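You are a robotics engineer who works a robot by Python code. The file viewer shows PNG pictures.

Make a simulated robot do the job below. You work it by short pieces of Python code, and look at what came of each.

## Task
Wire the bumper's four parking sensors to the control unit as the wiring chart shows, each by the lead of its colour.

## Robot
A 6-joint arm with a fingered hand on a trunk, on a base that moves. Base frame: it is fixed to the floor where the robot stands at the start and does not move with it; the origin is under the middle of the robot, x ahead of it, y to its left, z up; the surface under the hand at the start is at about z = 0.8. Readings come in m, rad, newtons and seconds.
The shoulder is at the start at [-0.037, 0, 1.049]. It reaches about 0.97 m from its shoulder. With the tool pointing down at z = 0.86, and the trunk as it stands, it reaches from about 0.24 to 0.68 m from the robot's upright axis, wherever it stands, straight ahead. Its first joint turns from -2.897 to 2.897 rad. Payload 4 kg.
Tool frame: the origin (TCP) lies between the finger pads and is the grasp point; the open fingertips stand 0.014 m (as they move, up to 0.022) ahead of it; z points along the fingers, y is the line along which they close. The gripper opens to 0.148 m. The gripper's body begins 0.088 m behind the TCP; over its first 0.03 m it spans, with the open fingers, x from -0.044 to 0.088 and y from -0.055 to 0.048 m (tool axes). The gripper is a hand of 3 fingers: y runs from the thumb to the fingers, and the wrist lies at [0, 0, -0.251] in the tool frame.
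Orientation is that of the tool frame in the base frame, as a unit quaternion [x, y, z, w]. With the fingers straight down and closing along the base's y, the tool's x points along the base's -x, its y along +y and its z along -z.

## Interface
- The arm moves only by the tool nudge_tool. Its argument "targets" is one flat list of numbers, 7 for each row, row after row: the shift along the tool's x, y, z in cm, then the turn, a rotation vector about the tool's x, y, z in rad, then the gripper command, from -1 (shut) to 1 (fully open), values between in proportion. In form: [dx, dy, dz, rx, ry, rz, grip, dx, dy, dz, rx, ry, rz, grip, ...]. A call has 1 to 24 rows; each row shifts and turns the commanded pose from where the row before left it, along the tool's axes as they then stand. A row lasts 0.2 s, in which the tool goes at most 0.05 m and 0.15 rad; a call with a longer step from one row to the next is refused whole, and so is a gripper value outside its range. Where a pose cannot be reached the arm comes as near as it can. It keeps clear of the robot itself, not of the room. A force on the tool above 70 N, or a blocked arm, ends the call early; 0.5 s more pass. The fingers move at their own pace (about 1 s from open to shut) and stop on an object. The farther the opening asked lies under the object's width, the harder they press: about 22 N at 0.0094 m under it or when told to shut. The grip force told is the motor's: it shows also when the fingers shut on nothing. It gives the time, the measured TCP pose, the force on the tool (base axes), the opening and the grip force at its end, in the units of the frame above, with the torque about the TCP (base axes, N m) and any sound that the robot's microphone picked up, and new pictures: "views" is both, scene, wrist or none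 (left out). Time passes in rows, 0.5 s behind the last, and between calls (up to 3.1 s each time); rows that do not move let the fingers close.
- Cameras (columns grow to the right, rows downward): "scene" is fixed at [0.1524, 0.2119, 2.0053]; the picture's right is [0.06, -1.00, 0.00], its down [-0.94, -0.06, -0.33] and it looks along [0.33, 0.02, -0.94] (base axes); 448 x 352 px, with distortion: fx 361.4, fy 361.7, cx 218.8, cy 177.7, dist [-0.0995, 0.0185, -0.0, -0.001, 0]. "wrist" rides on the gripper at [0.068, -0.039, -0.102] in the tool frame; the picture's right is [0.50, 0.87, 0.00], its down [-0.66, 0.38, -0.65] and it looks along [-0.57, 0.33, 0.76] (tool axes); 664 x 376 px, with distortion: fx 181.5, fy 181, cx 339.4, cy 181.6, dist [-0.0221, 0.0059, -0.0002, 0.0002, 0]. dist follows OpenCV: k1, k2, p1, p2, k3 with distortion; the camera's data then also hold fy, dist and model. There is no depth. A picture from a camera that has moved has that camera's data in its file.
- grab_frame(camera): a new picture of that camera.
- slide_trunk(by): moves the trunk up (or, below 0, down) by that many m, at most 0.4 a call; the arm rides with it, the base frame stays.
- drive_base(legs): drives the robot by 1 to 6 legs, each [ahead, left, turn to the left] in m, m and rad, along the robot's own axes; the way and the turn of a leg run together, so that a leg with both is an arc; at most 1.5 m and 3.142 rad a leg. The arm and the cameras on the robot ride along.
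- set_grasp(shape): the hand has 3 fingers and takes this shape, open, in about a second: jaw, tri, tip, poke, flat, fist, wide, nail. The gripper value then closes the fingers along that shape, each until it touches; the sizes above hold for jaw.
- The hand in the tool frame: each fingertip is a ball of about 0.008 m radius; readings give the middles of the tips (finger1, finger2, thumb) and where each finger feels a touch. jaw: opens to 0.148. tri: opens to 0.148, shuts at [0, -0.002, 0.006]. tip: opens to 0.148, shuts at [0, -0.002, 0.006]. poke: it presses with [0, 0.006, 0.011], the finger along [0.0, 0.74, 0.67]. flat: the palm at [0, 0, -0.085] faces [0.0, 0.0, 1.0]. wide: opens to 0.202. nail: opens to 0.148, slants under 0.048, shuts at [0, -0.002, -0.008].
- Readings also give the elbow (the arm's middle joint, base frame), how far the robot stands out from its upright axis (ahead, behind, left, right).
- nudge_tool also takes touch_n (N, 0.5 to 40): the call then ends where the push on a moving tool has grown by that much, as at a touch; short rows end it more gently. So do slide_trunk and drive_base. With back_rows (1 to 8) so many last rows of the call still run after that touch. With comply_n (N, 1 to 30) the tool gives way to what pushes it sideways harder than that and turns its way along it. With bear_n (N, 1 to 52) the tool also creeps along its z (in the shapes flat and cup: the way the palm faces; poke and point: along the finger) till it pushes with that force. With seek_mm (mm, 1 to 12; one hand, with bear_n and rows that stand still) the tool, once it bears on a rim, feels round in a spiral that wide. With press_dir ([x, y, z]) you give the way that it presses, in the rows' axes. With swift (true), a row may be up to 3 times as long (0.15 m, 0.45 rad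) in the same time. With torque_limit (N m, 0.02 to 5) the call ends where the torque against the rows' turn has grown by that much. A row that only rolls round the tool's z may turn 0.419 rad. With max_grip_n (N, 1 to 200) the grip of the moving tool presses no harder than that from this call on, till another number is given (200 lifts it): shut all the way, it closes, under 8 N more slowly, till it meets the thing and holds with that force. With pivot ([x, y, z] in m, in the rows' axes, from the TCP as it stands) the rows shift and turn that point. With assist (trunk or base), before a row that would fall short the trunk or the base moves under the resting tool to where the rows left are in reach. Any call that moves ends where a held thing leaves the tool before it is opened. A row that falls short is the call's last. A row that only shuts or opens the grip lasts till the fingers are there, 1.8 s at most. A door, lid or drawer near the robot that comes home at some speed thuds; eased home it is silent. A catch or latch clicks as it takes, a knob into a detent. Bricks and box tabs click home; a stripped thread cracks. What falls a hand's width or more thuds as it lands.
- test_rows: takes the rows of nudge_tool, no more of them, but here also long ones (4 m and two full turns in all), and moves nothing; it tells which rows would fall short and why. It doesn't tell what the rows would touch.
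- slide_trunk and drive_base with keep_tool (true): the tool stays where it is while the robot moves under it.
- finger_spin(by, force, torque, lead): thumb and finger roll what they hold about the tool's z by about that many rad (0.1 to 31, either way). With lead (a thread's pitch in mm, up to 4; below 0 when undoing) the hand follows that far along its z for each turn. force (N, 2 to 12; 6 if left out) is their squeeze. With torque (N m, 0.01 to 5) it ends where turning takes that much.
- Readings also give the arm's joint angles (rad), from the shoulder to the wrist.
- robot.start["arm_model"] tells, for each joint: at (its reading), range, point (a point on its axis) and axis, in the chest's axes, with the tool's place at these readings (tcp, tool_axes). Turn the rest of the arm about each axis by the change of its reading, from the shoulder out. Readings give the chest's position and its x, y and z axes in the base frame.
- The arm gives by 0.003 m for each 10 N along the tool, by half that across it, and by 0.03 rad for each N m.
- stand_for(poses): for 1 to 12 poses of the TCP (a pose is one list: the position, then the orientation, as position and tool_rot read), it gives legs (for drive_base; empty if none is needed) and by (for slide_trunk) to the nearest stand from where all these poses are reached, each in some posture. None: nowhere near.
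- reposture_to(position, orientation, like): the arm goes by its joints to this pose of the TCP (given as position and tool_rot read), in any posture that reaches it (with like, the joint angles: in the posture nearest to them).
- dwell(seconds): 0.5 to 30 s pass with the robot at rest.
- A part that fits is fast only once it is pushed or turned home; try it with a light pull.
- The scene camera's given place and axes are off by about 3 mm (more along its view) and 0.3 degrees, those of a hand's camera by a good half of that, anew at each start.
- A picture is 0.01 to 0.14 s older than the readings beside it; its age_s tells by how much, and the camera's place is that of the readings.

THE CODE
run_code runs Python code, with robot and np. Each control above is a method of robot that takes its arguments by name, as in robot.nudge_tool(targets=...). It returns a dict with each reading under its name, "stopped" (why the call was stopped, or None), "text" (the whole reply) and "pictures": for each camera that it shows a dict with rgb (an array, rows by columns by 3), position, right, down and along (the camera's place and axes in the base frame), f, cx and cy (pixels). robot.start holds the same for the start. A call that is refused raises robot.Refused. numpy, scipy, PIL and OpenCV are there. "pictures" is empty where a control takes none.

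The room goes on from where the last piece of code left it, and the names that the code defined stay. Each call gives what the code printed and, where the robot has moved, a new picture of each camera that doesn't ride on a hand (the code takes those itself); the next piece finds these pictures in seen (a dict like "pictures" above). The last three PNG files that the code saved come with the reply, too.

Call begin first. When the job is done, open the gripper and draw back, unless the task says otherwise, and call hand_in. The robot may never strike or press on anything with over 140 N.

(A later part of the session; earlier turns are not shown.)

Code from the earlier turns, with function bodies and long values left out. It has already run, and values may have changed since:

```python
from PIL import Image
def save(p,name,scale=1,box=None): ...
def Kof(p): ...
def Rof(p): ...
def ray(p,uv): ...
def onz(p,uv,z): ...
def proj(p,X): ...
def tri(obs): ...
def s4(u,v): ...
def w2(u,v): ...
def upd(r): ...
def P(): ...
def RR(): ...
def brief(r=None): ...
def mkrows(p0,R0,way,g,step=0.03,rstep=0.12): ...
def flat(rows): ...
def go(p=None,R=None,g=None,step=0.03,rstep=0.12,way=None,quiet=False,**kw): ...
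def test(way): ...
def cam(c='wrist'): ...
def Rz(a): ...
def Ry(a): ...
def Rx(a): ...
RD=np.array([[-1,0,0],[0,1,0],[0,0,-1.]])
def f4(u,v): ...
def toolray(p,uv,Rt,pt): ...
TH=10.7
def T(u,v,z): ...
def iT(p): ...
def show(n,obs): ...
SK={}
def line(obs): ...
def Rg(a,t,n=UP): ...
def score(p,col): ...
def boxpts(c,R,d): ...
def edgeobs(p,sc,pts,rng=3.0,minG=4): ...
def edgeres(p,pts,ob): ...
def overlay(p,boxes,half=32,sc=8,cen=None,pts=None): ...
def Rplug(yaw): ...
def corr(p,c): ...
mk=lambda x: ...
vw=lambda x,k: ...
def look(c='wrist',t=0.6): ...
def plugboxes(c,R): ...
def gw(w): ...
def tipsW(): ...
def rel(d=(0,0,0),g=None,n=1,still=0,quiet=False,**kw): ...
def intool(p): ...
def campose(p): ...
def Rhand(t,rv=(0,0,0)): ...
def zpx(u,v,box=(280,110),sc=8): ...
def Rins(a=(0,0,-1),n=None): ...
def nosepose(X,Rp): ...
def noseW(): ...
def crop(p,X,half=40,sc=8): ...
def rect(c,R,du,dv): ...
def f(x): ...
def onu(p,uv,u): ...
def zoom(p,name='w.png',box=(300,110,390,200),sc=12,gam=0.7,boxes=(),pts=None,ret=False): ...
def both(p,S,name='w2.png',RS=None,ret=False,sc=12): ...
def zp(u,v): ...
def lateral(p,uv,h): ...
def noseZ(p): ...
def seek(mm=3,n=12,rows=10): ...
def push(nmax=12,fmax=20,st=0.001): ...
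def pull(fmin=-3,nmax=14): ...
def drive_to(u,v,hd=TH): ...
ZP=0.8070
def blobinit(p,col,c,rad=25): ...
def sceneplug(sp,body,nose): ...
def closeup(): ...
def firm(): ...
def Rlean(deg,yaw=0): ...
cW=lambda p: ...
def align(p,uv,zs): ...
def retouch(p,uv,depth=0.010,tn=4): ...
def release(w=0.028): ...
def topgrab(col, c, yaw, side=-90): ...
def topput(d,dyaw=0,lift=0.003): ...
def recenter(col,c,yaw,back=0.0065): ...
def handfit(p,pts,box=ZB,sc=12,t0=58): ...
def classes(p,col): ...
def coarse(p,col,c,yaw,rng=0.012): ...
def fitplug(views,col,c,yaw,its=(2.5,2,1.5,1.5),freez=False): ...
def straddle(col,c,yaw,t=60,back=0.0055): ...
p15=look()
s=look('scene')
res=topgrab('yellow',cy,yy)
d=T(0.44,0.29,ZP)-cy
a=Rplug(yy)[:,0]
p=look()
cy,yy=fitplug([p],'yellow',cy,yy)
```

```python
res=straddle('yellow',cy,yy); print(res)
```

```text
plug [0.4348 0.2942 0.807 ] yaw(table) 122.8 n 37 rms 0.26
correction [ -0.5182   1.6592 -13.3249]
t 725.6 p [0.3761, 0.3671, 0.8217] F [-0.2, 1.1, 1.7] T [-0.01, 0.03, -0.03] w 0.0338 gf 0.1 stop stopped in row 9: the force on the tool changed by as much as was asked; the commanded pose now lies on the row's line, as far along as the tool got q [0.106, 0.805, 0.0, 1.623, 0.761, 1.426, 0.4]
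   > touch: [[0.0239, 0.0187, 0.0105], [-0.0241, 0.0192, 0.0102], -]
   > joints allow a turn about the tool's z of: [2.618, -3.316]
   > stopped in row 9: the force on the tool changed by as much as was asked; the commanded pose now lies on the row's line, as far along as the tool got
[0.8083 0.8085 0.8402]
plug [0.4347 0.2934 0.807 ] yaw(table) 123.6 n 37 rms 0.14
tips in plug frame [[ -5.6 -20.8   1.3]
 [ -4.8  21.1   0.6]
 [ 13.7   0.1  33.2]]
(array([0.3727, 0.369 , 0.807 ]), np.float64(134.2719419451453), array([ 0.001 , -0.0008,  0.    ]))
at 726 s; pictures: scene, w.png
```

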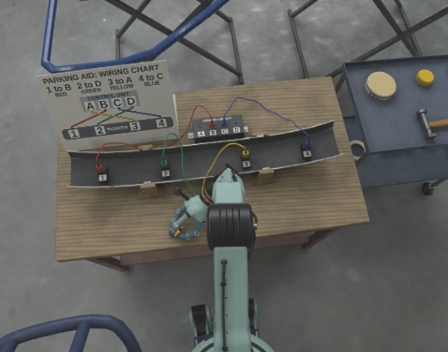

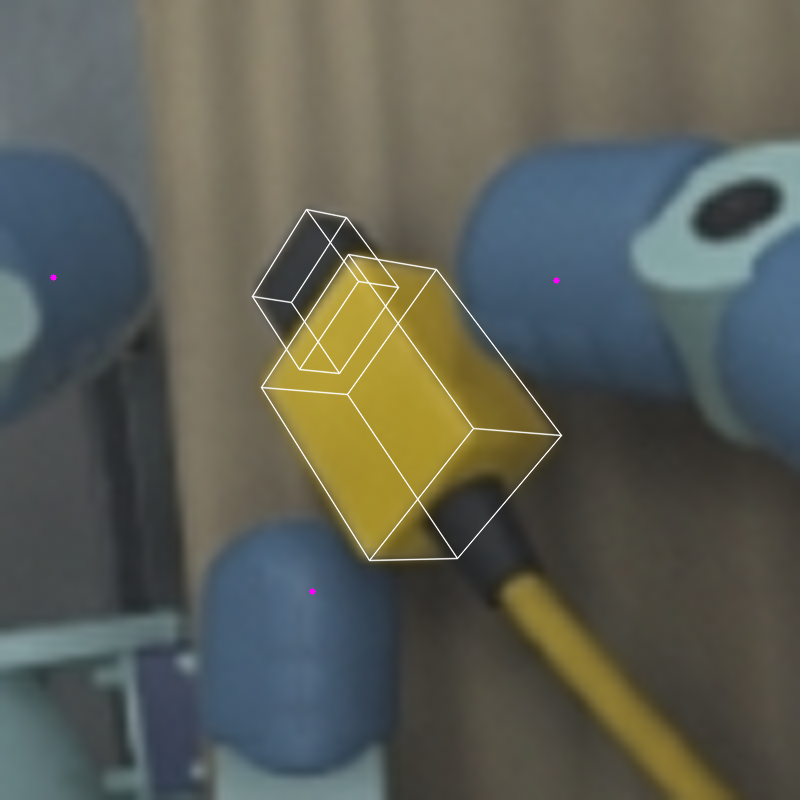

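```python
cy,yy,_=res
pa=closeup()
rel(g=gw(0.009),n=1,still=4,max_grip_n=15,quiet=True)
pb_=firm(); zoom(pb_)
```

```text
t 727.5 p [0.3747, 0.3679, 0.8201] F [-0.4, 0.4, 4.8] T [0.02, 0.02, 0.03] w 0.0246 gf 0.0 stop None q [0.106, 0.81, 0.0, 1.62, 0.763, 1.426, 0.4]
   > mean force: [0.01, 0.07, 0.86]
   > touch: [[0.0213, 0.0166, 0.0112], [-0.0215, 0.0168, 0.0109], -]
   > joints allow a turn about the tool's z of: [2.618, -3.316]
   tips [[0.0178, 0.0105, 0.0058], [-0.0183, 0.0092, 0.0059], [-0.0001, -0.0199, 0.006]]
t 729.6 p [0.3747, 0.3676, 0.8171] F [0.3, 0.8, -0.8] T [-0.01, 0.01, 0.04] w 0.0199 gf 8.9 stop None q [0.106, 0.813, 0.0, 1.62, 0.763, 1.422, 0.398]
   > mean force: [-0.12, 0.19, 0.05]
   > touch: [[0.0083, 0.003, 0.004], [-0.0092, 0.0032, 0.0038], -]
   > joints allow a turn about the tool's z of: [2.618, -3.316]
   tips [[0.0135, 0.0033, 0.0039], [-0.0149, 0.0034, 0.0033], [0.0004, -0.0105, 0.0019]]
t 737.2 p [0.3748, 0.3676, 0.8257] F [0.6, -0.3, 0.0] T [-0.03, 0.02, 0.0] w 0.0207 gf 14.6 stop None q [0.106, 0.796, 0.0, 1.625, 0.761, 1.431, 0.405]
   > mean force: [0.16, 0.0, 0.02]
   > touch: [[0.0092, 0.0029, 0.0028], [-0.0098, 0.0032, 0.0037], [0.0005, -0.0029, 0.004]]
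[[ 0.0135  0.0024  0.0032]
 [-0.0136  0.0031  0.0037]
 [ 0.0001 -0.0079  0.0009]]
at 737 s; pictures: scene, w.png
```

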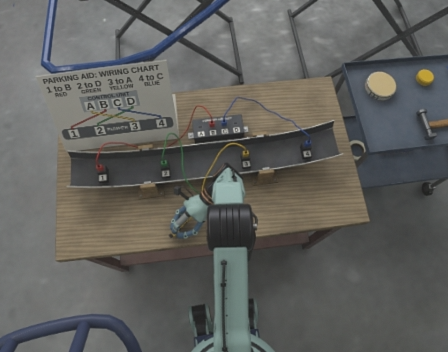

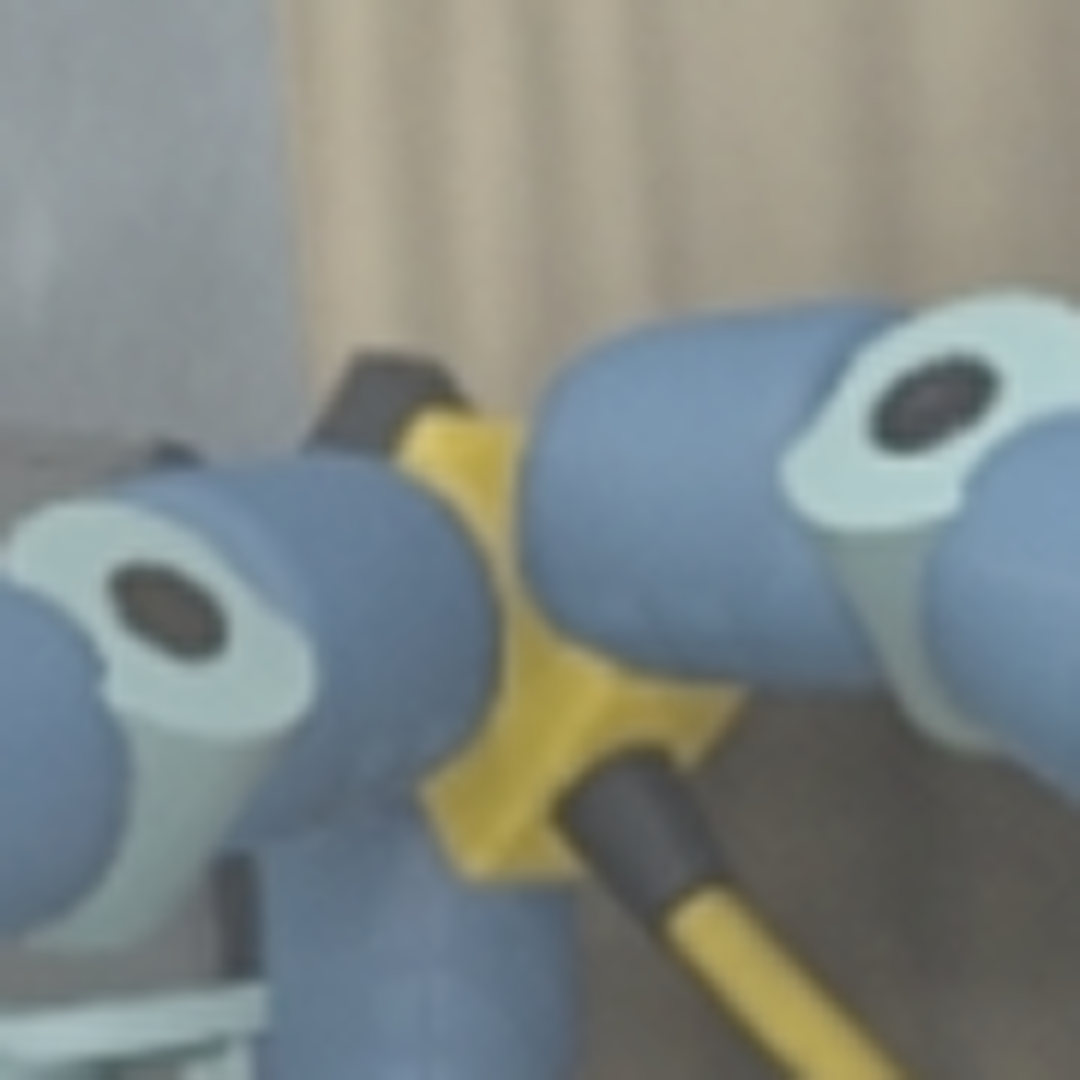

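```python
HC,HRm=handfit(pb_,{'rtf':(468,885),'rtn':(612,680),'rbn':(750,688),'ftn':(422,405),'ntn':(358,350),'nbn':(432,357),'boot':(693,912)})
a=Rplug(yy)[:,0]
w=[(T(0.46,0.27,0.89),Rg(a,42)),(T(0.53,0.23,0.99),Rlean(0,-30)),(T(0.66,0.19,1.04),Rlean(22,-5)),nosepose(SK['A']+[0,0,0.12],Rins())]
print(test(w+[nosepose(SK['A']+[0,0,-0.012],Rins())]))
go(way=w,step=0.015,rstep=0.1)
go(*nosepose(SK['A']+[0,0,0.05],Rins()),step=0.008,touch_n=5)
p=look(); save(p,'w.png',2)
```

```text
center [-0.0402  1.4047  7.3741] t 58.954934081986714 roll,yaw deg [-0.214   1.7767] res [-0.5  0.4  0.1 -0.2  0.4 -0.1  0.1  1.1  0.8 -1.  -0.7 -0.2 -0.1 -0.3
 -0.1 -0.1  1.   0.2]
pinch in plug [-4.1  0.1  0.9] thumb [-0.8 -0.2 11.3]
every row is in reach
fingertips at the last pose, as now bent (base frame): [[0.74, 0.328, 0.872], [0.747, 0.301, 0.87], [0.733, 0.313, 0.868]]
t 744.9 p [0.7404, 0.313, 1.0043] F [0.9, -0.3, -0.2] T [0.01, 0.02, -0.01] w 0.0196 gf 15.1 stop None q [0.005, 0.635, 0.0, 1.037, 0.044, 0.747, -0.019]
   > touch: [[0.0091, 0.0027, 0.0036], [-0.0089, 0.0029, 0.0036], [0.0, -0.0029, 0.005]]
   > joints allow a turn about the tool's z of: [2.967, -2.967]
   err mm [ 1.1 -0.9 -0.2] deg [-0.01 -0.02 -0.14]
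t 748.1 p [0.739, 0.3162, 0.935] F [-1.3, -0.3, 0.0] T [0.02, 0.0, -0.03] w 0.0205 gf 14.8 stop None q [0.0, 0.691, 0.0, 1.14, 0.047, 0.588, -0.023]
   > touch: [[0.0096, 0.0031, 0.003], [-0.0092, 0.0024, 0.0035], [0.0001, -0.0021, 0.0047]]
   > joints allow a turn about the tool's z of: [2.967, -2.967]
   err mm [-0.3  2.3  0.5] deg [ 0.07 -0.09 -0.12]
at 749 s; pictures: scene, w.png
```

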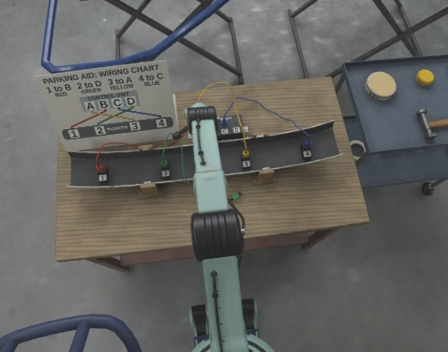

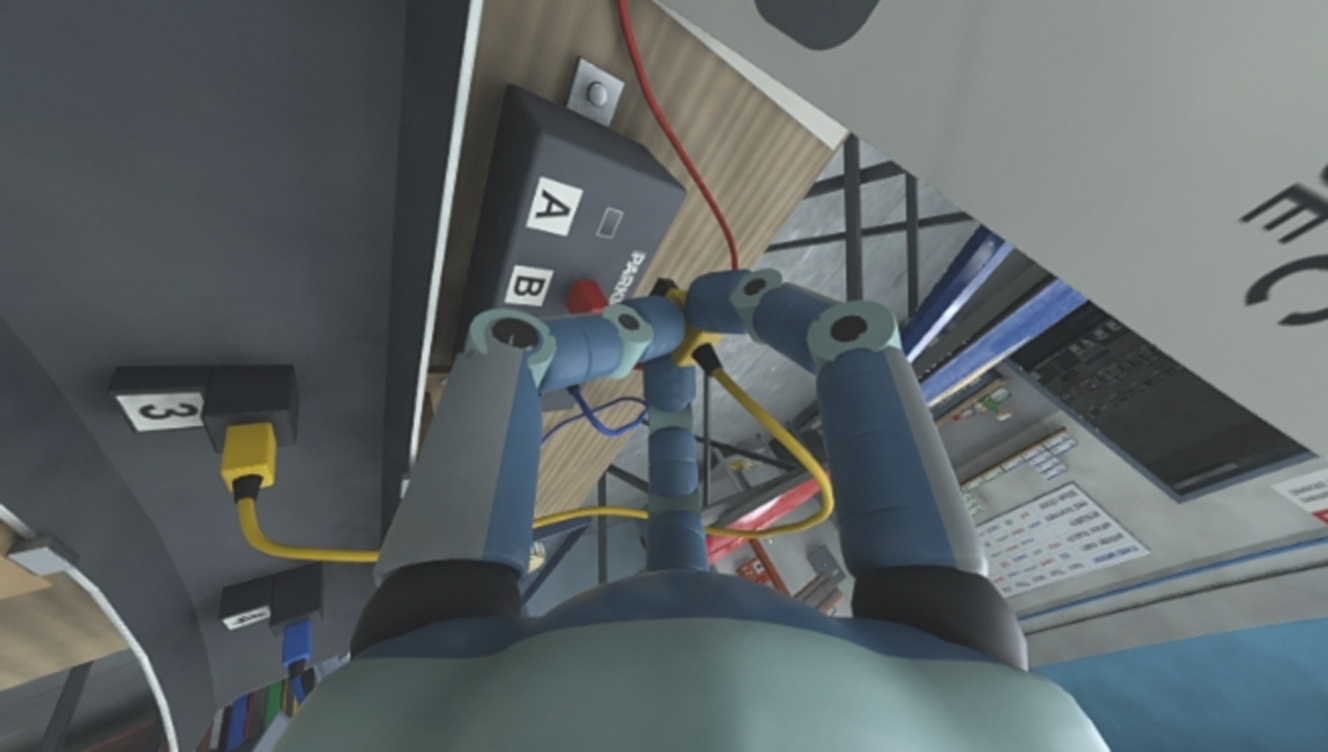

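```python
SA=T(0.788,0.171,0.8575)
go(*nosepose(SA+[0,0,0.014],Rins()),step=0.006,touch_n=5)
p7=look(); brief(); print(noseZ(p7)); zoom(p7)
```

```text
t 750.7 p [0.7372, 0.3131, 0.8997] F [-0.2, 0.3, 0.4] T [0.05, 0.01, -0.01] w 0.0201 gf 15.6 stop None q [0.007, 0.726, 0.0, 1.18, 0.061, 0.513, -0.042]
   > touch: [[0.0099, 0.0032, 0.0045], [-0.0092, 0.0037, 0.0047], [-0.0007, -0.0019, 0.0045]]
   > joints allow a turn about the tool's z of: [2.967, -2.967]
   err mm [-0.5 -0.2  0.1] deg [-0.01 -0.2  -0.06]
t 751.3 p [0.7372, 0.3131, 0.9] F [0.4, -0.1, 0.0] T [0.01, -0.02, 0.0] w 0.0199 gf 14.9 stop None q [0.007, 0.726, 0.0, 1.18, 0.061, 0.513, -0.04]
   > mean force: [0.09, 0.05, -0.45]
   > touch: [[0.0093, 0.003, 0.0042], [-0.0084, 0.0038, 0.0041], [-0.0005, -0.0021, 0.0038]]
[0.8703 0.8719]
at 751 s; pictures: scene, w.png
```

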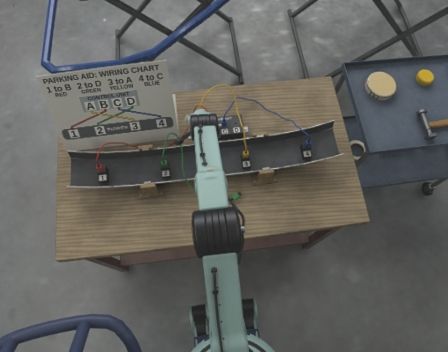

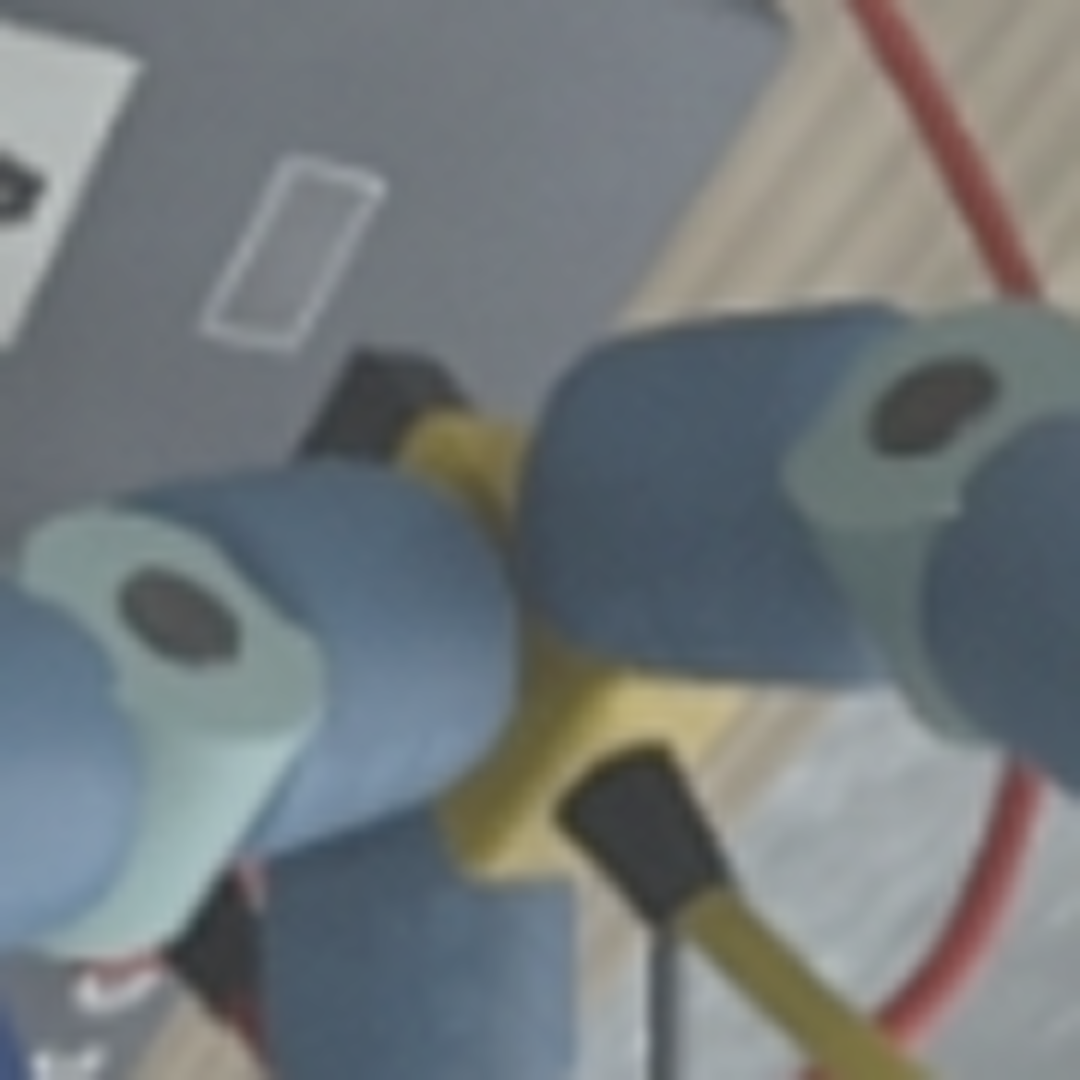

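```python
HC,HRm=handfit(p7,{'rtf':(465,885),'rtn':(605,678),'rbn':(745,690),'ftn':(422,405),'ntn':(358,348),'nbn':(432,357),'boot':(697,912)})
p9=align(p7,(293,254),0.8575)
```

```text
center [-0.1437  1.4011  7.571 ] t 59.084515260462034 roll,yaw deg [-0.3583  1.698 ] res [-0.4  0.3  0.6 -0.   0.6 -0.2 -0.1  1.   0.8 -0.7 -0.7 -0.2 -0.7 -0.4
  0.  -0.2  1.   0.3]
pinch in plug [-3.6  0.3  0.8] thumb [-1.5 -0.6 11.7]
h 0.01338967037173211 lateral [-0.1626  3.6386 -0.    ] turn [ 0.2162  0.0261 -0.0058]
t 755.6 p [0.7353, 0.3165, 0.883] F [0.1, -1.5, 2.6] T [-0.04, -0.03, -0.02] w 0.0179 gf 15.0 stop None q [0.0, 0.747, 0.0, 1.183, 0.065, 0.497, -0.049]
   > mean force: [0.43, -0.3, 0.78]
   > touch: [[0.0089, 0.0016, 0.0041], [-0.0085, 0.0013, 0.0045], [0.0002, -0.001, 0.003]]
[0.8551 0.8547]
at 756 s; pictures: scene, w.png
```

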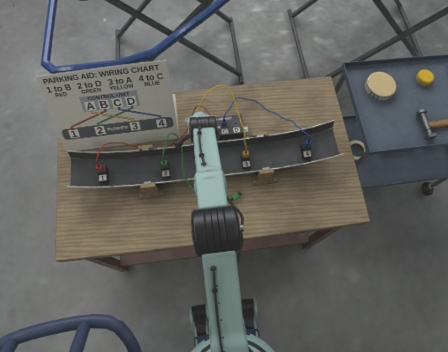

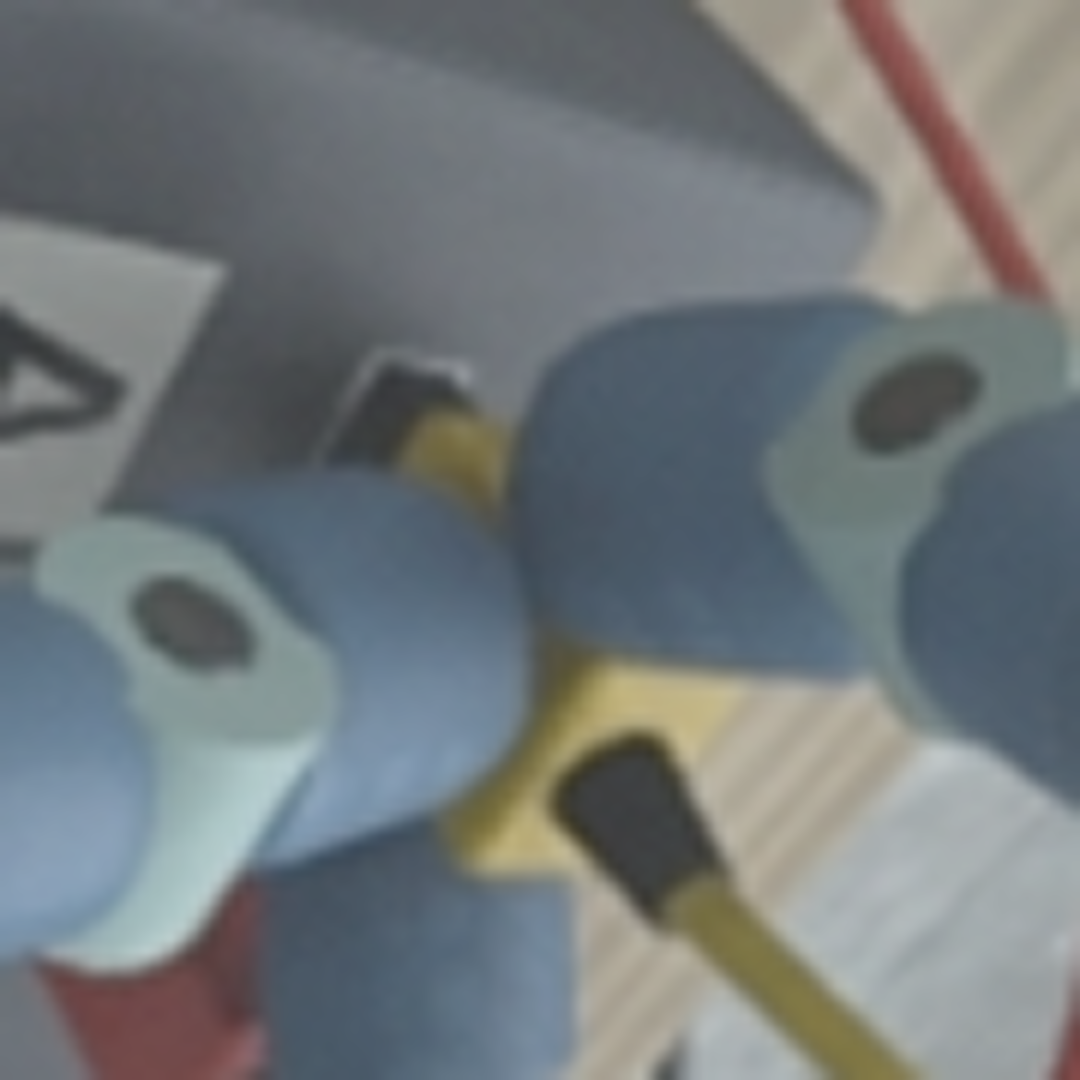

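```python
push(26,14)
p12=look(); brief(); print(noseZ(p12)); zoom(p12)
```

```text
[788.2 172.8 855.4] [-0.1  -0.72  2.55] [0.01, -0.03, 0.01] [[13.2, 2.6, 4.3], [-14.1, 2.6, 3.9], [-0.5, -7.6, 0.5]] None []
[787.6 173.7 854.8] [ 0.23 -0.56  3.26] [0.02, -0.01, 0.01] [[13.2, 2.6, 4.3], [-14.1, 2.6, 3.9], [-0.5, -7.6, 0.5]] None []
[787.4 173.9 854.6] [-0.1  -1.63  4.3 ] [-0.02, -0.04, -0.04] [[13.2, 2.6, 4.3], [-14.1, 2.6, 3.9], [-0.5, -7.6, 0.5]] None []
[787.6 173.9 853.8] [ 0.26 -1.34  4.36] [-0.06, -0.04, -0.01] [[13.2, 2.6, 4.3], [-14.1, 2.6, 3.9], [-0.5, -7.6, 0.5]] None []
[787.6 173.  852.3] [-0.17 -1.42  4.09] [-0.04, -0.04, 0.01] [[13.2, 2.6, 4.3], [-15.6, 2.9, 3.6], [-0.4, -5.6, 0.0]] None []
[788.2 173.2 851.9] [-0.82 -1.73  5.66] [-0.06, -0.02, 0.0] [[13.2, 2.6, 4.3], [-14.0, 2.4, 4.3], [-0.4, -5.6, 0.0]] None []
[787.8 172.8 852.1] [-0.71 -1.97  6.01] [-0.05, -0.06, -0.03] [[13.2, 2.6, 4.3], [-14.0, 2.4, 4.3], [-0.4, -5.6, 0.0]] None []
[788.2 172.8 851.6] [-0.68 -2.07  7.26] [-0.1, 0.0, -0.02] [[13.2, 2.6, 4.3], [-14.0, 2.4, 4.3], [-0.4, -5.6, 0.0]] None []
[787.1 172.5 850.9] [-0.93 -1.24  8.46] [0.0, -0.06, -0.05] [[13.2, 2.6, 4.3], [-14.0, 2.4, 4.3], [-0.4, -5.6, 0.0]] None []
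[787.2 172.5 850.9] [-0.54 -0.76  8.68] [-0.03, -0.04, -0.01] [[13.2, 2.6, 4.3], [-14.0, 2.4, 4.3], [-0.4, -5.6, 0.0]] None []
[787.4 172.6 850.6] [-1.04 -1.76  9.15] [-0.04, -0.07, -0.03] [[13.2, 2.6, 4.3], [-14.0, 2.4, 4.3], [-0.4, -5.6, 0.0]] None []
[786.8 172.8 849.8] [-1.83 -1.76 10.55] [-0.04, -0.05, 0.0] [[13.2, 2.6, 4.3], [-14.0, 2.4, 4.3], [-0.4, -5.6, 0.0]] None []
[786.7 173.4 849.9] [-1.87 -1.79 12.1 ] [-0.04, -0.04, -0.07] [[13.2, 2.6, 4.3], [-14.0, 2.4, 4.3], [-0.4, -5.6, 0.0]] None []
[786.3 173.3 849.5] [-1.5  -1.85 12.81] [-0.07, -0.07, -0.05] [[13.2, 2.6, 4.3], [-14.0, 2.4, 4.3], [0.6, -5.0, -0.5]] None []
[787.1 174.  844.9] [-1.53 -1.72  9.16] [-0.05, -0.03, -0.02] [[13.2, 2.6, 4.3], [-14.0, 2.4, 4.3], [0.2, -6.2, 0.6]] None ['heard: snap']
t 769.7 p [0.7361, 0.3162, 0.8732] F [-0.8, -2.1, 9.4] T [-0.06, -0.07, -0.02] w 0.0167 gf 14.8 stop None q [0.0, 0.763, 0.0, 1.185, 0.065, 0.476, -0.047]
   > mean force: [-1.11, -2.24, 9.31]
   > touch: [[0.0094, 0.0018, 0.004], [-0.0084, 0.0034, 0.0038], [-0.0007, -0.0005, 0.0035]]
[0.8456 0.8449]
at 770 s; pictures: scene, w.png
```

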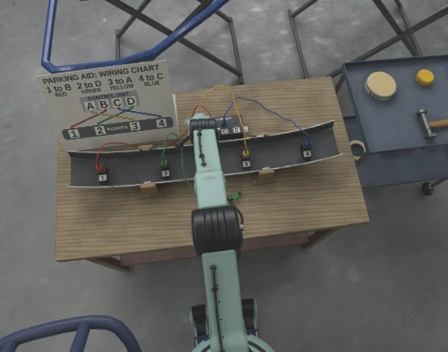

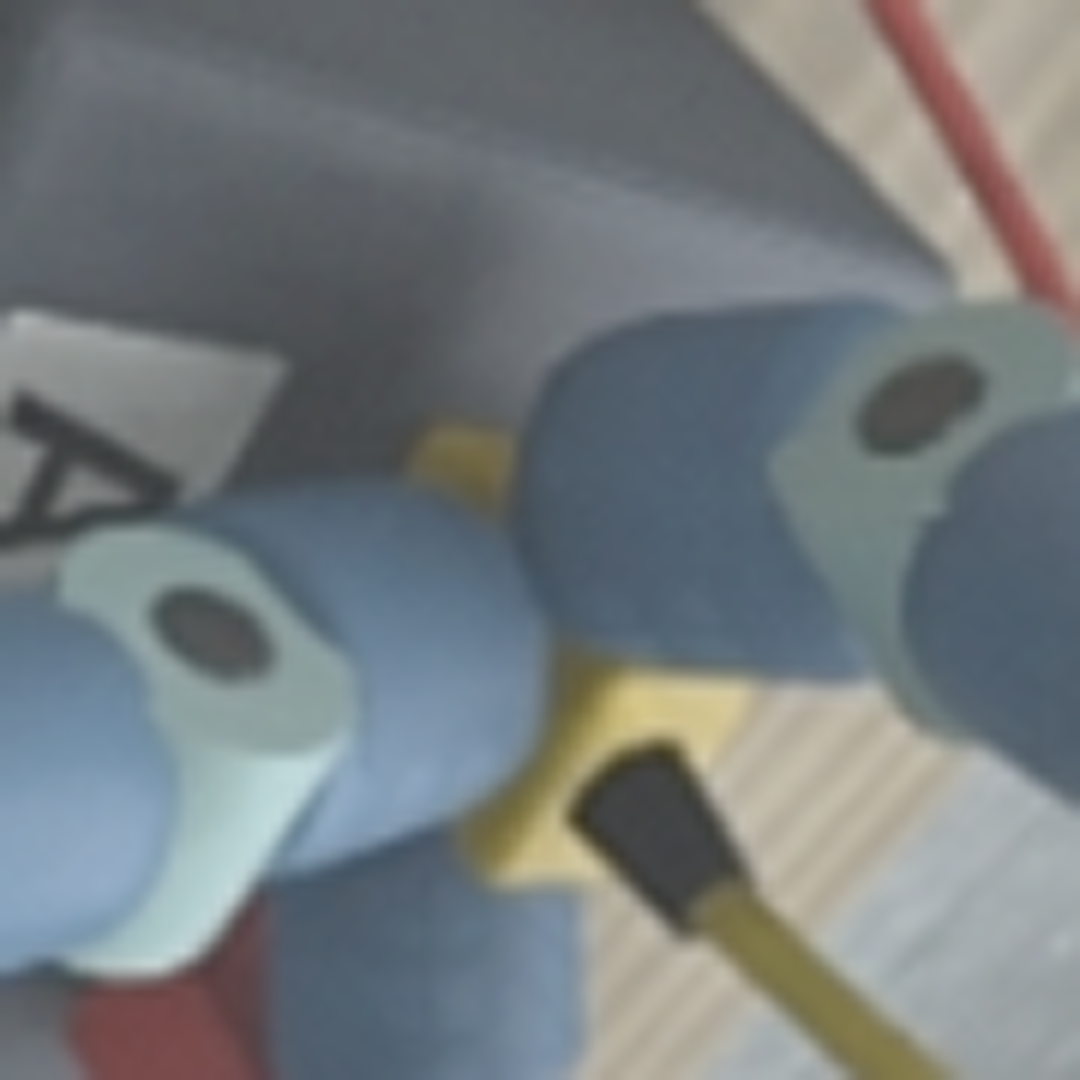

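```python
push(1,15); pull(-2.5,14)
release(0.025)
Y1=look()
go(T(0.66,0.14,1.02),Rlean(20),g=gw(0.08),quiet=True)
Y2=look()
go(T(0.62,0.02,1.03),Rlean(0,60),quiet=True)
Y3=look()
go(T(0.42,-0.05,1.04),Rlean(0,70),quiet=True)
s=look('scene'); save(s,'s.png',6,(140,70,340,230)); save(Y2,'w.png',2); save(Y3,'w2.png',2)
```

```text
[787.3 174.  844.5] [-2.08 -2.26 10.58] [-0.03, -0.04, 0.0] [[13.2, 2.6, 4.3], [-14.0, 2.4, 4.3], [-0.2, -4.9, 0.5]] None []
[786.9 174.1 844.5] [-0.68 -2.46  8.46] None []
[787.1 173.8 844.6] [-1.07 -0.72  7.71] None []
[786.7 173.9 844.8] [-0.82 -1.91  6.46] None []
[786.7 173.9 844.7] [-0.19 -1.38  6.48] None []
[786.7 174.  844.9] [ 0.41 -2.33  3.96] None []
[786.8 174.1 845.3] [-0.32 -1.92  2.46] None []
[786.6 173.6 846.4] [ 0.17 -2.41  2.  ] None []
[786.3 173.4 846.7] [-1.31 -0.98 -0.77] None []
[786.5 173.7 847.1] [-1.07 -2.15 -3.3 ] None []
t 784.0 p [0.6747, 0.3049, 0.9437] F [-0.6, -0.5, 0.8] T [0.02, -0.01, 0.02] w 0.0254 gf 0.1 stop None q [0.0, 0.504, 0.0, 1.461, 0.072, 0.463, -0.054]
   > joints allow a turn about the tool's z of: [2.967, -2.967]
   tips [[0.0181, 0.0096, 0.0065], [-0.0177, 0.0098, 0.0065], [0.0, -0.0211, 0.0054]]
at 792 s; pictures: scene, s.png, w.png, w2.png
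```

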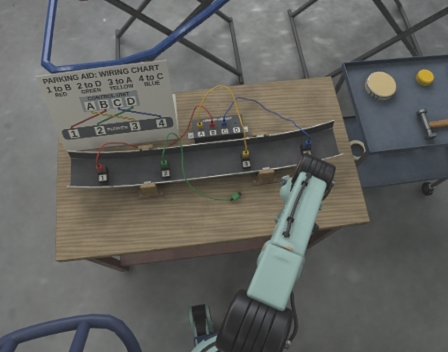

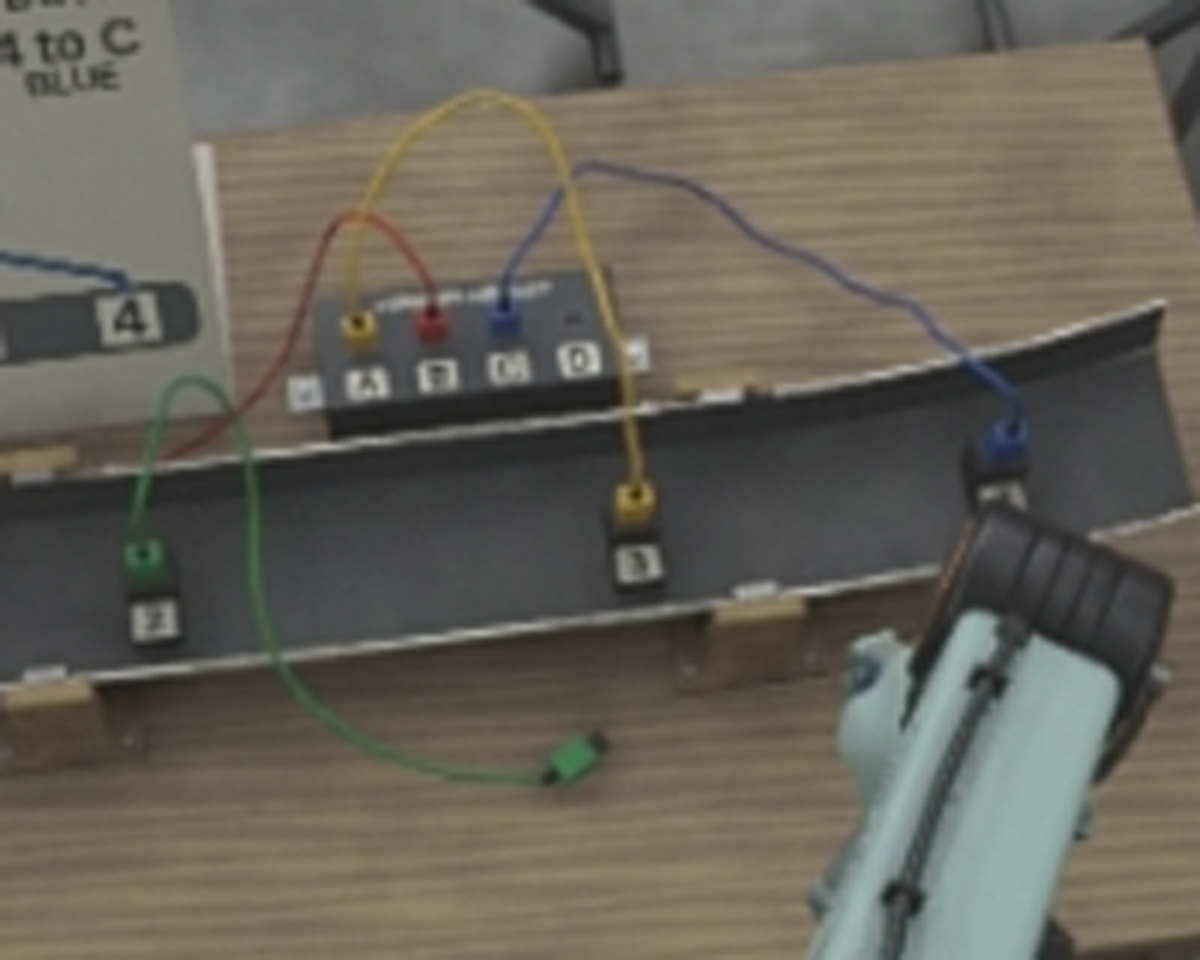

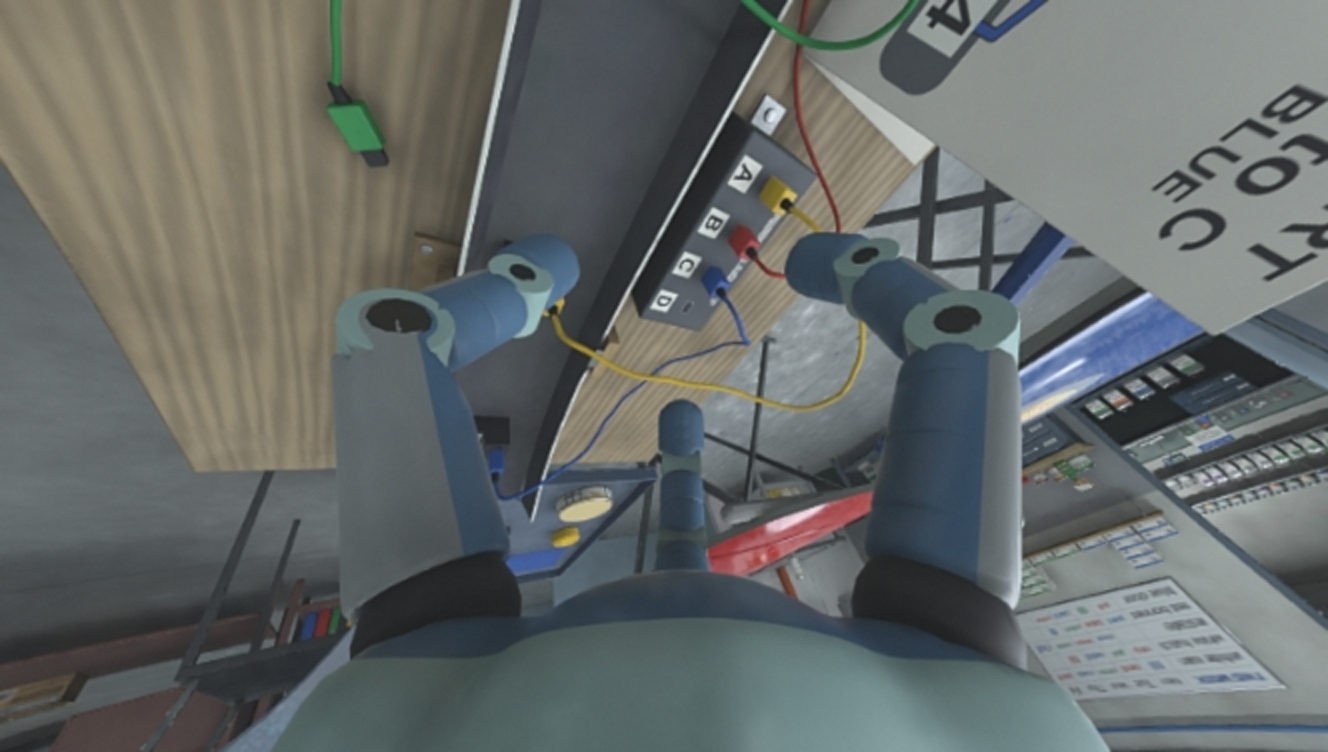

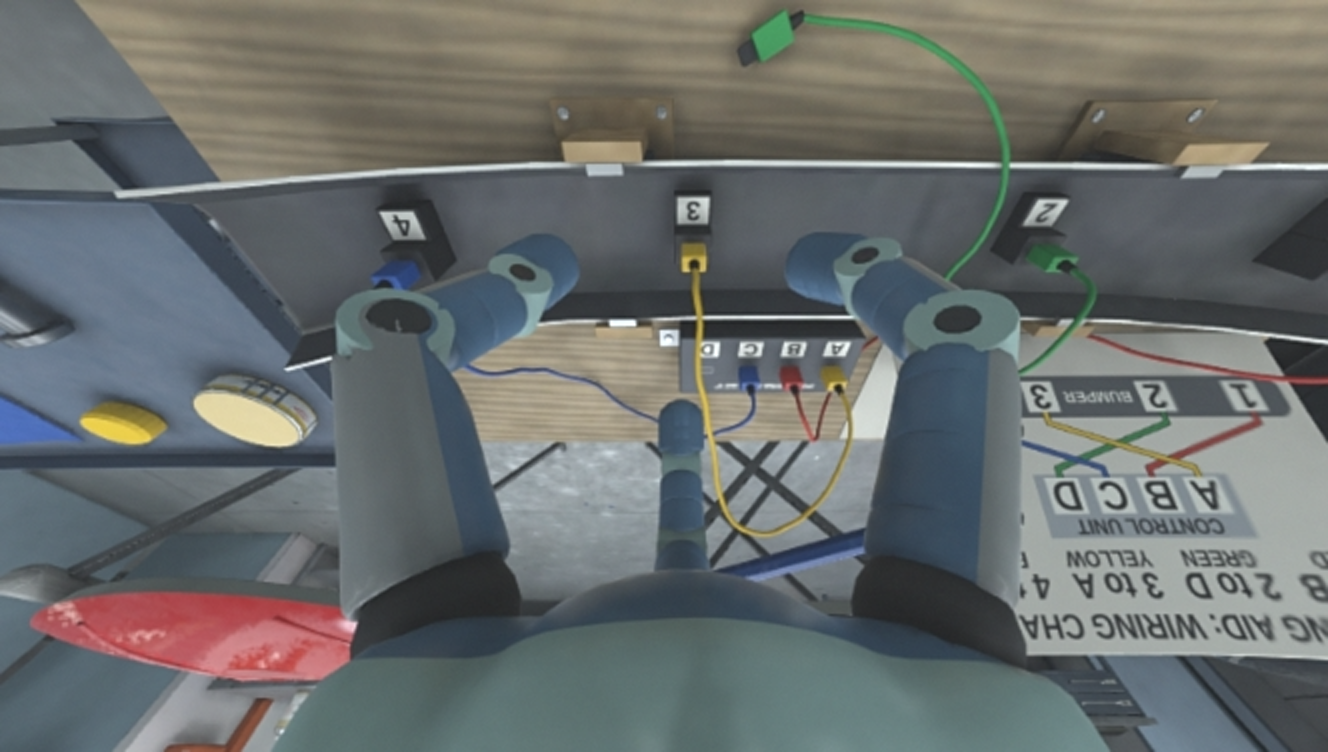

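```python
def curvepts(p,col,box):
    pl,_=classes(p,col); m=np.zeros_like(pl); m[box[1]:box[3],box[0]:box[2]]=True
    ys,xs=np.nonzero(pl&m); return np.c_[xs,ys]
# yellow arch: match points of Y3 to the cord in Y2
from scipy.spatial import cKDTree
tr=cKDTree(curvepts(Y2,'yellow',(272,150,440,210)))
for uv in [(696,290),(699,320),(700,360),(704,400),(712,450),(720,500),(760,535),(810,512),(845,455)]:
    d=ray(Y3,w2(*uv)); ts=np.arange(0.15,0.45,0.001); X=Y3['position']+ts[:,None]*d
    dist,_=tr.query(proj(Y2,X)); ok=ts[dist<0.8]
    print(uv,[iT(Y3['position']+t*d) for t in ok[[0,-1]]] if len(ok) else None)
cg,yg=sceneplug(s,(140+573/6,70+757/6),(140+602/6,70+738/6)); print(iT(cg),yg-TH)
a=Rplug(yg)[:,0]
go(way=[(cg+[0,0,0.15]-0.03*a,Rg(a,15)),(cg+[0,0,0.055]-0.012*a,Rg(a,35))],g=gw(0.06),quiet=True)
G1=look(); c1,y1=fitplug([G1],'green',cg,yg); c1,y1=fitplug([G1],'green',c1,y1)
Image.fromarray(overlay(G1,plugboxes(c1,Rplug(y1)),half=45,sc=10)).save('w.png')
```

```text
(696, 290) None
(699, 320) [array([0.6824, 0.0306, 0.9222]), array([0.6841, 0.0308, 0.9197])]
(700, 360) None
(704, 400) None
(712, 450) None
(720, 500) None
(760, 535) None
(810, 512) None
(845, 455) None
[0.53   0.0784 0.807 ] -63.31353645278952
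plug [0.5324 0.0814 0.807 ] yaw(table) -60.8 n 54 rms 0.19
plug [0.5324 0.0815 0.807 ] yaw(table) -60.6 n 54 rms 0.16
at 795 s; pictures: scene, w.png
```

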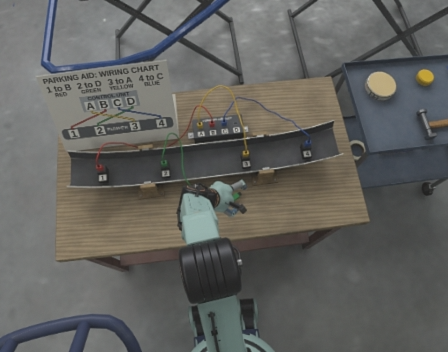

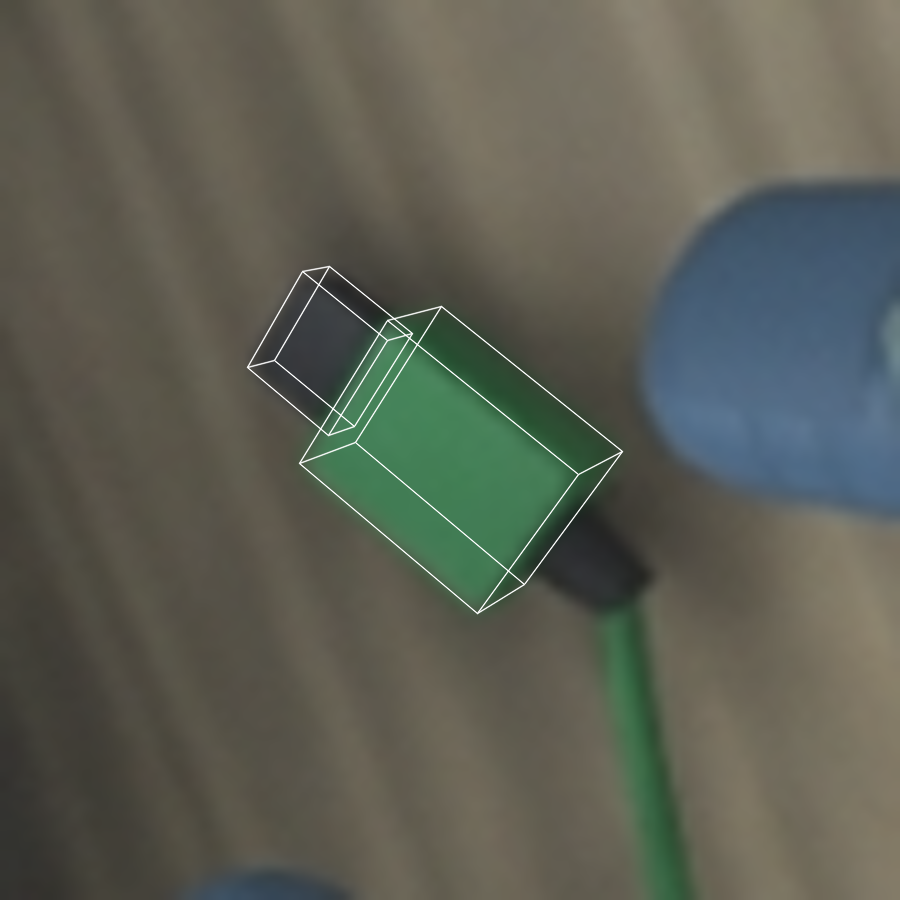

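```python
res=straddle('green',c1,y1); print(res)
```

```text
plug [0.5317 0.0807 0.807 ] yaw(table) -60.6 n 28 rms 0.09
correction [  0.5424   0.028  -13.9975]
t 802.2 p [0.5043, 0.1849, 0.8226] F [-1.2, -0.1, 2.6] T [-0.02, 0.05, 0.0] w 0.0313 gf 0.0 stop stopped in row 9: the force on the tool changed by as much as was asked; the commanded pose now lies on the row's line, as far along as the tool got q [-0.253, 0.66, 0.0, 2.072, -1.712, 1.045, -0.272]
   > touch: [[0.0238, 0.018, 0.0108], [-0.0247, 0.019, 0.0117], -]
   > joints allow a turn about the tool's z of: [3.142, -2.618]
   > stopped in row 9: the force on the tool changed by as much as was asked; the commanded pose now lies on the row's line, as far along as the tool got
[0.8103 0.8086 0.8407]
plug [0.532 0.081 0.807] yaw(table) -60.5 n 31 rms 0.14
tips in plug frame [[ -6.2 -19.9   0.4]
 [ -6.9  22.    2.6]
 [ 11.5   1.   31.9]]
(array([0.5077, 0.1784, 0.807 ]), np.float64(-49.79784385260307), array([-0.0008, -0.0007,  0.    ]))
at 803 s; pictures: scene, w.png
```

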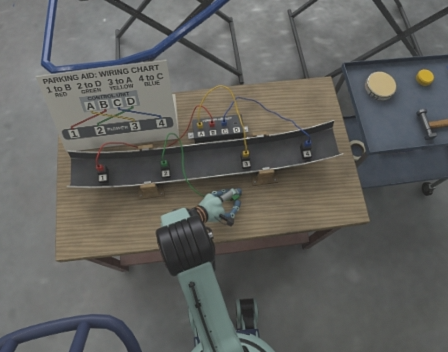

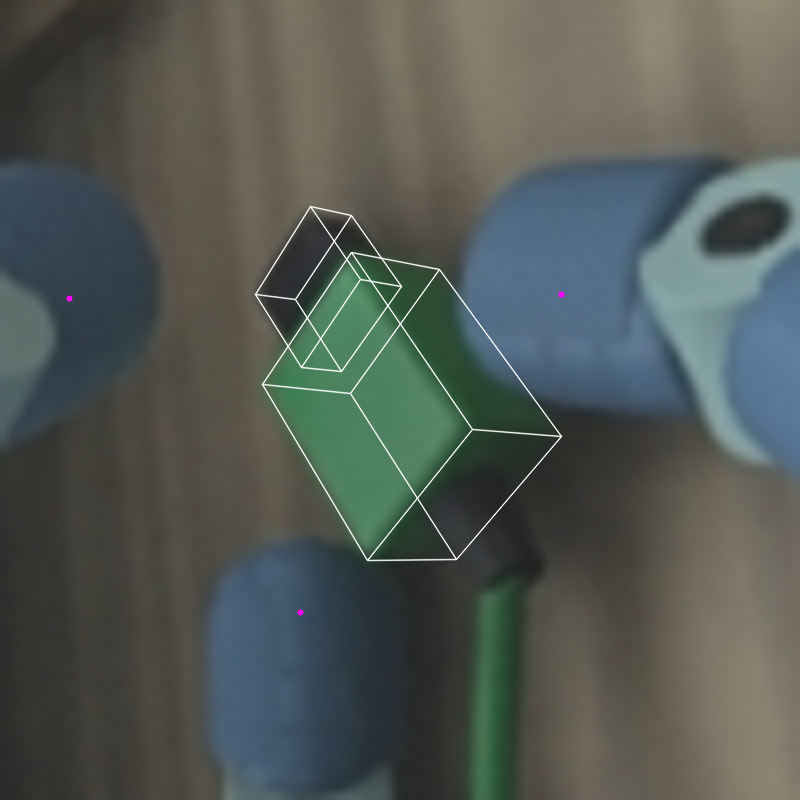

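```python
cg,yg,_=res
pa=closeup()
rel(g=gw(0.009),n=1,still=4,max_grip_n=15,quiet=True)
pb_=firm(); zoom(pb_)
poly=np.array([(553,312),(560,335),(590,353),(630,372),(670,380),(720,388),(760,400),(800,408),(835,400),(857,375),(863,325)],float)
pp=np.vstack([np.linspace(poly[i],poly[i+1],40) for i in range(len(poly)-1)]); tr=cKDTree((pp+.5)/2-.5)
for uv in [(696,290),(699,320),(700,360),(704,400),(712,450),(720,500),(760,535),(810,512)]:
    d=ray(Y3,w2(*uv)); ts=np.arange(0.15,0.45,0.001); X=Y3['position']+ts[:,None]*d
    dist,_=tr.query(proj(Y2,X)); k=dist.argmin(); print(uv,iT(X[k]),round(dist[k],1))
```

```text
t 804.1 p [0.5037, 0.1832, 0.8214] F [-0.4, -0.5, 3.6] T [-0.03, -0.02, -0.02] w 0.0234 gf 0.0 stop None q [-0.251, 0.661, 0.0, 2.073, -1.716, 1.047, -0.267]
   > mean force: [0.09, 0.06, 1.15]
   > touch: [[0.0213, 0.0172, 0.0108], [-0.0206, 0.0183, 0.0109], -]
   > joints allow a turn about the tool's z of: [3.142, -2.618]
   tips [[0.0179, 0.0103, 0.0061], [-0.0183, 0.0095, 0.0066], [0.0007, -0.02, 0.0057]]
t 805.8 p [0.5047, 0.1829, 0.8198] F [0.0, -0.9, 3.1] T [-0.03, -0.02, 0.04] w 0.0169 gf 0.1 stop stopped in row 5: the held thing left the tool; the commanded pose is now the measured one q [-0.25, 0.665, 0.0, 2.072, -1.717, 1.047, -0.265]
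   > mean force: [-0.19, 0.1, -0.32]
   > touch: [[0.0126, 0.0119, 0.0097], [-0.0128, 0.0119, 0.0089], -]
   > joints allow a turn about the tool's z of: [3.142, -2.618]
   > stopped in row 5: the held thing left the tool; the commanded pose is now the measured one
   tips [[0.0155, 0.0078, 0.0069], [-0.0162, 0.0088, 0.0073], [-0.0001, -0.0172, 0.0062]]
t 813.3 p [0.5045, 0.1823, 0.8255] F [-0.3, 0.8, -0.1] T [-0.02, -0.01, -0.02] w 0.0157 gf 15.3 stop None q [-0.251, 0.646, 0.0, 2.08, -1.71, 1.045, -0.278]
   > mean force: [-0.25, -0.56, -0.1]
   > touch: [[0.0077, 0.0031, 0.0042], [-0.0101, 0.0034, 0.0056], [-0.0008, -0.0008, 0.0033]]
[[ 0.0138  0.0034  0.0038]
 [-0.0148  0.0034  0.004 ]
 [ 0.0003 -0.0063  0.0013]]
(696, 290) [0.6673 0.0287 0.908 ] 0.2
(699, 320) [0.683  0.0306 0.9214] 0.1
(700, 360) [0.7081 0.0315 0.9342] 0.3
(704, 400) [0.7393 0.0351 0.9435] 0.2
(712, 450) [0.7872 0.0429 0.9537] 0.2
(720, 500) [0.8351 0.0512 0.9712] 0.2
(760, 535) [0.8707 0.0882 0.986 ] 0.1
(810, 512) [0.7709 0.1016 1.015 ] 0.2
at 813 s; pictures: scene, w.png
```

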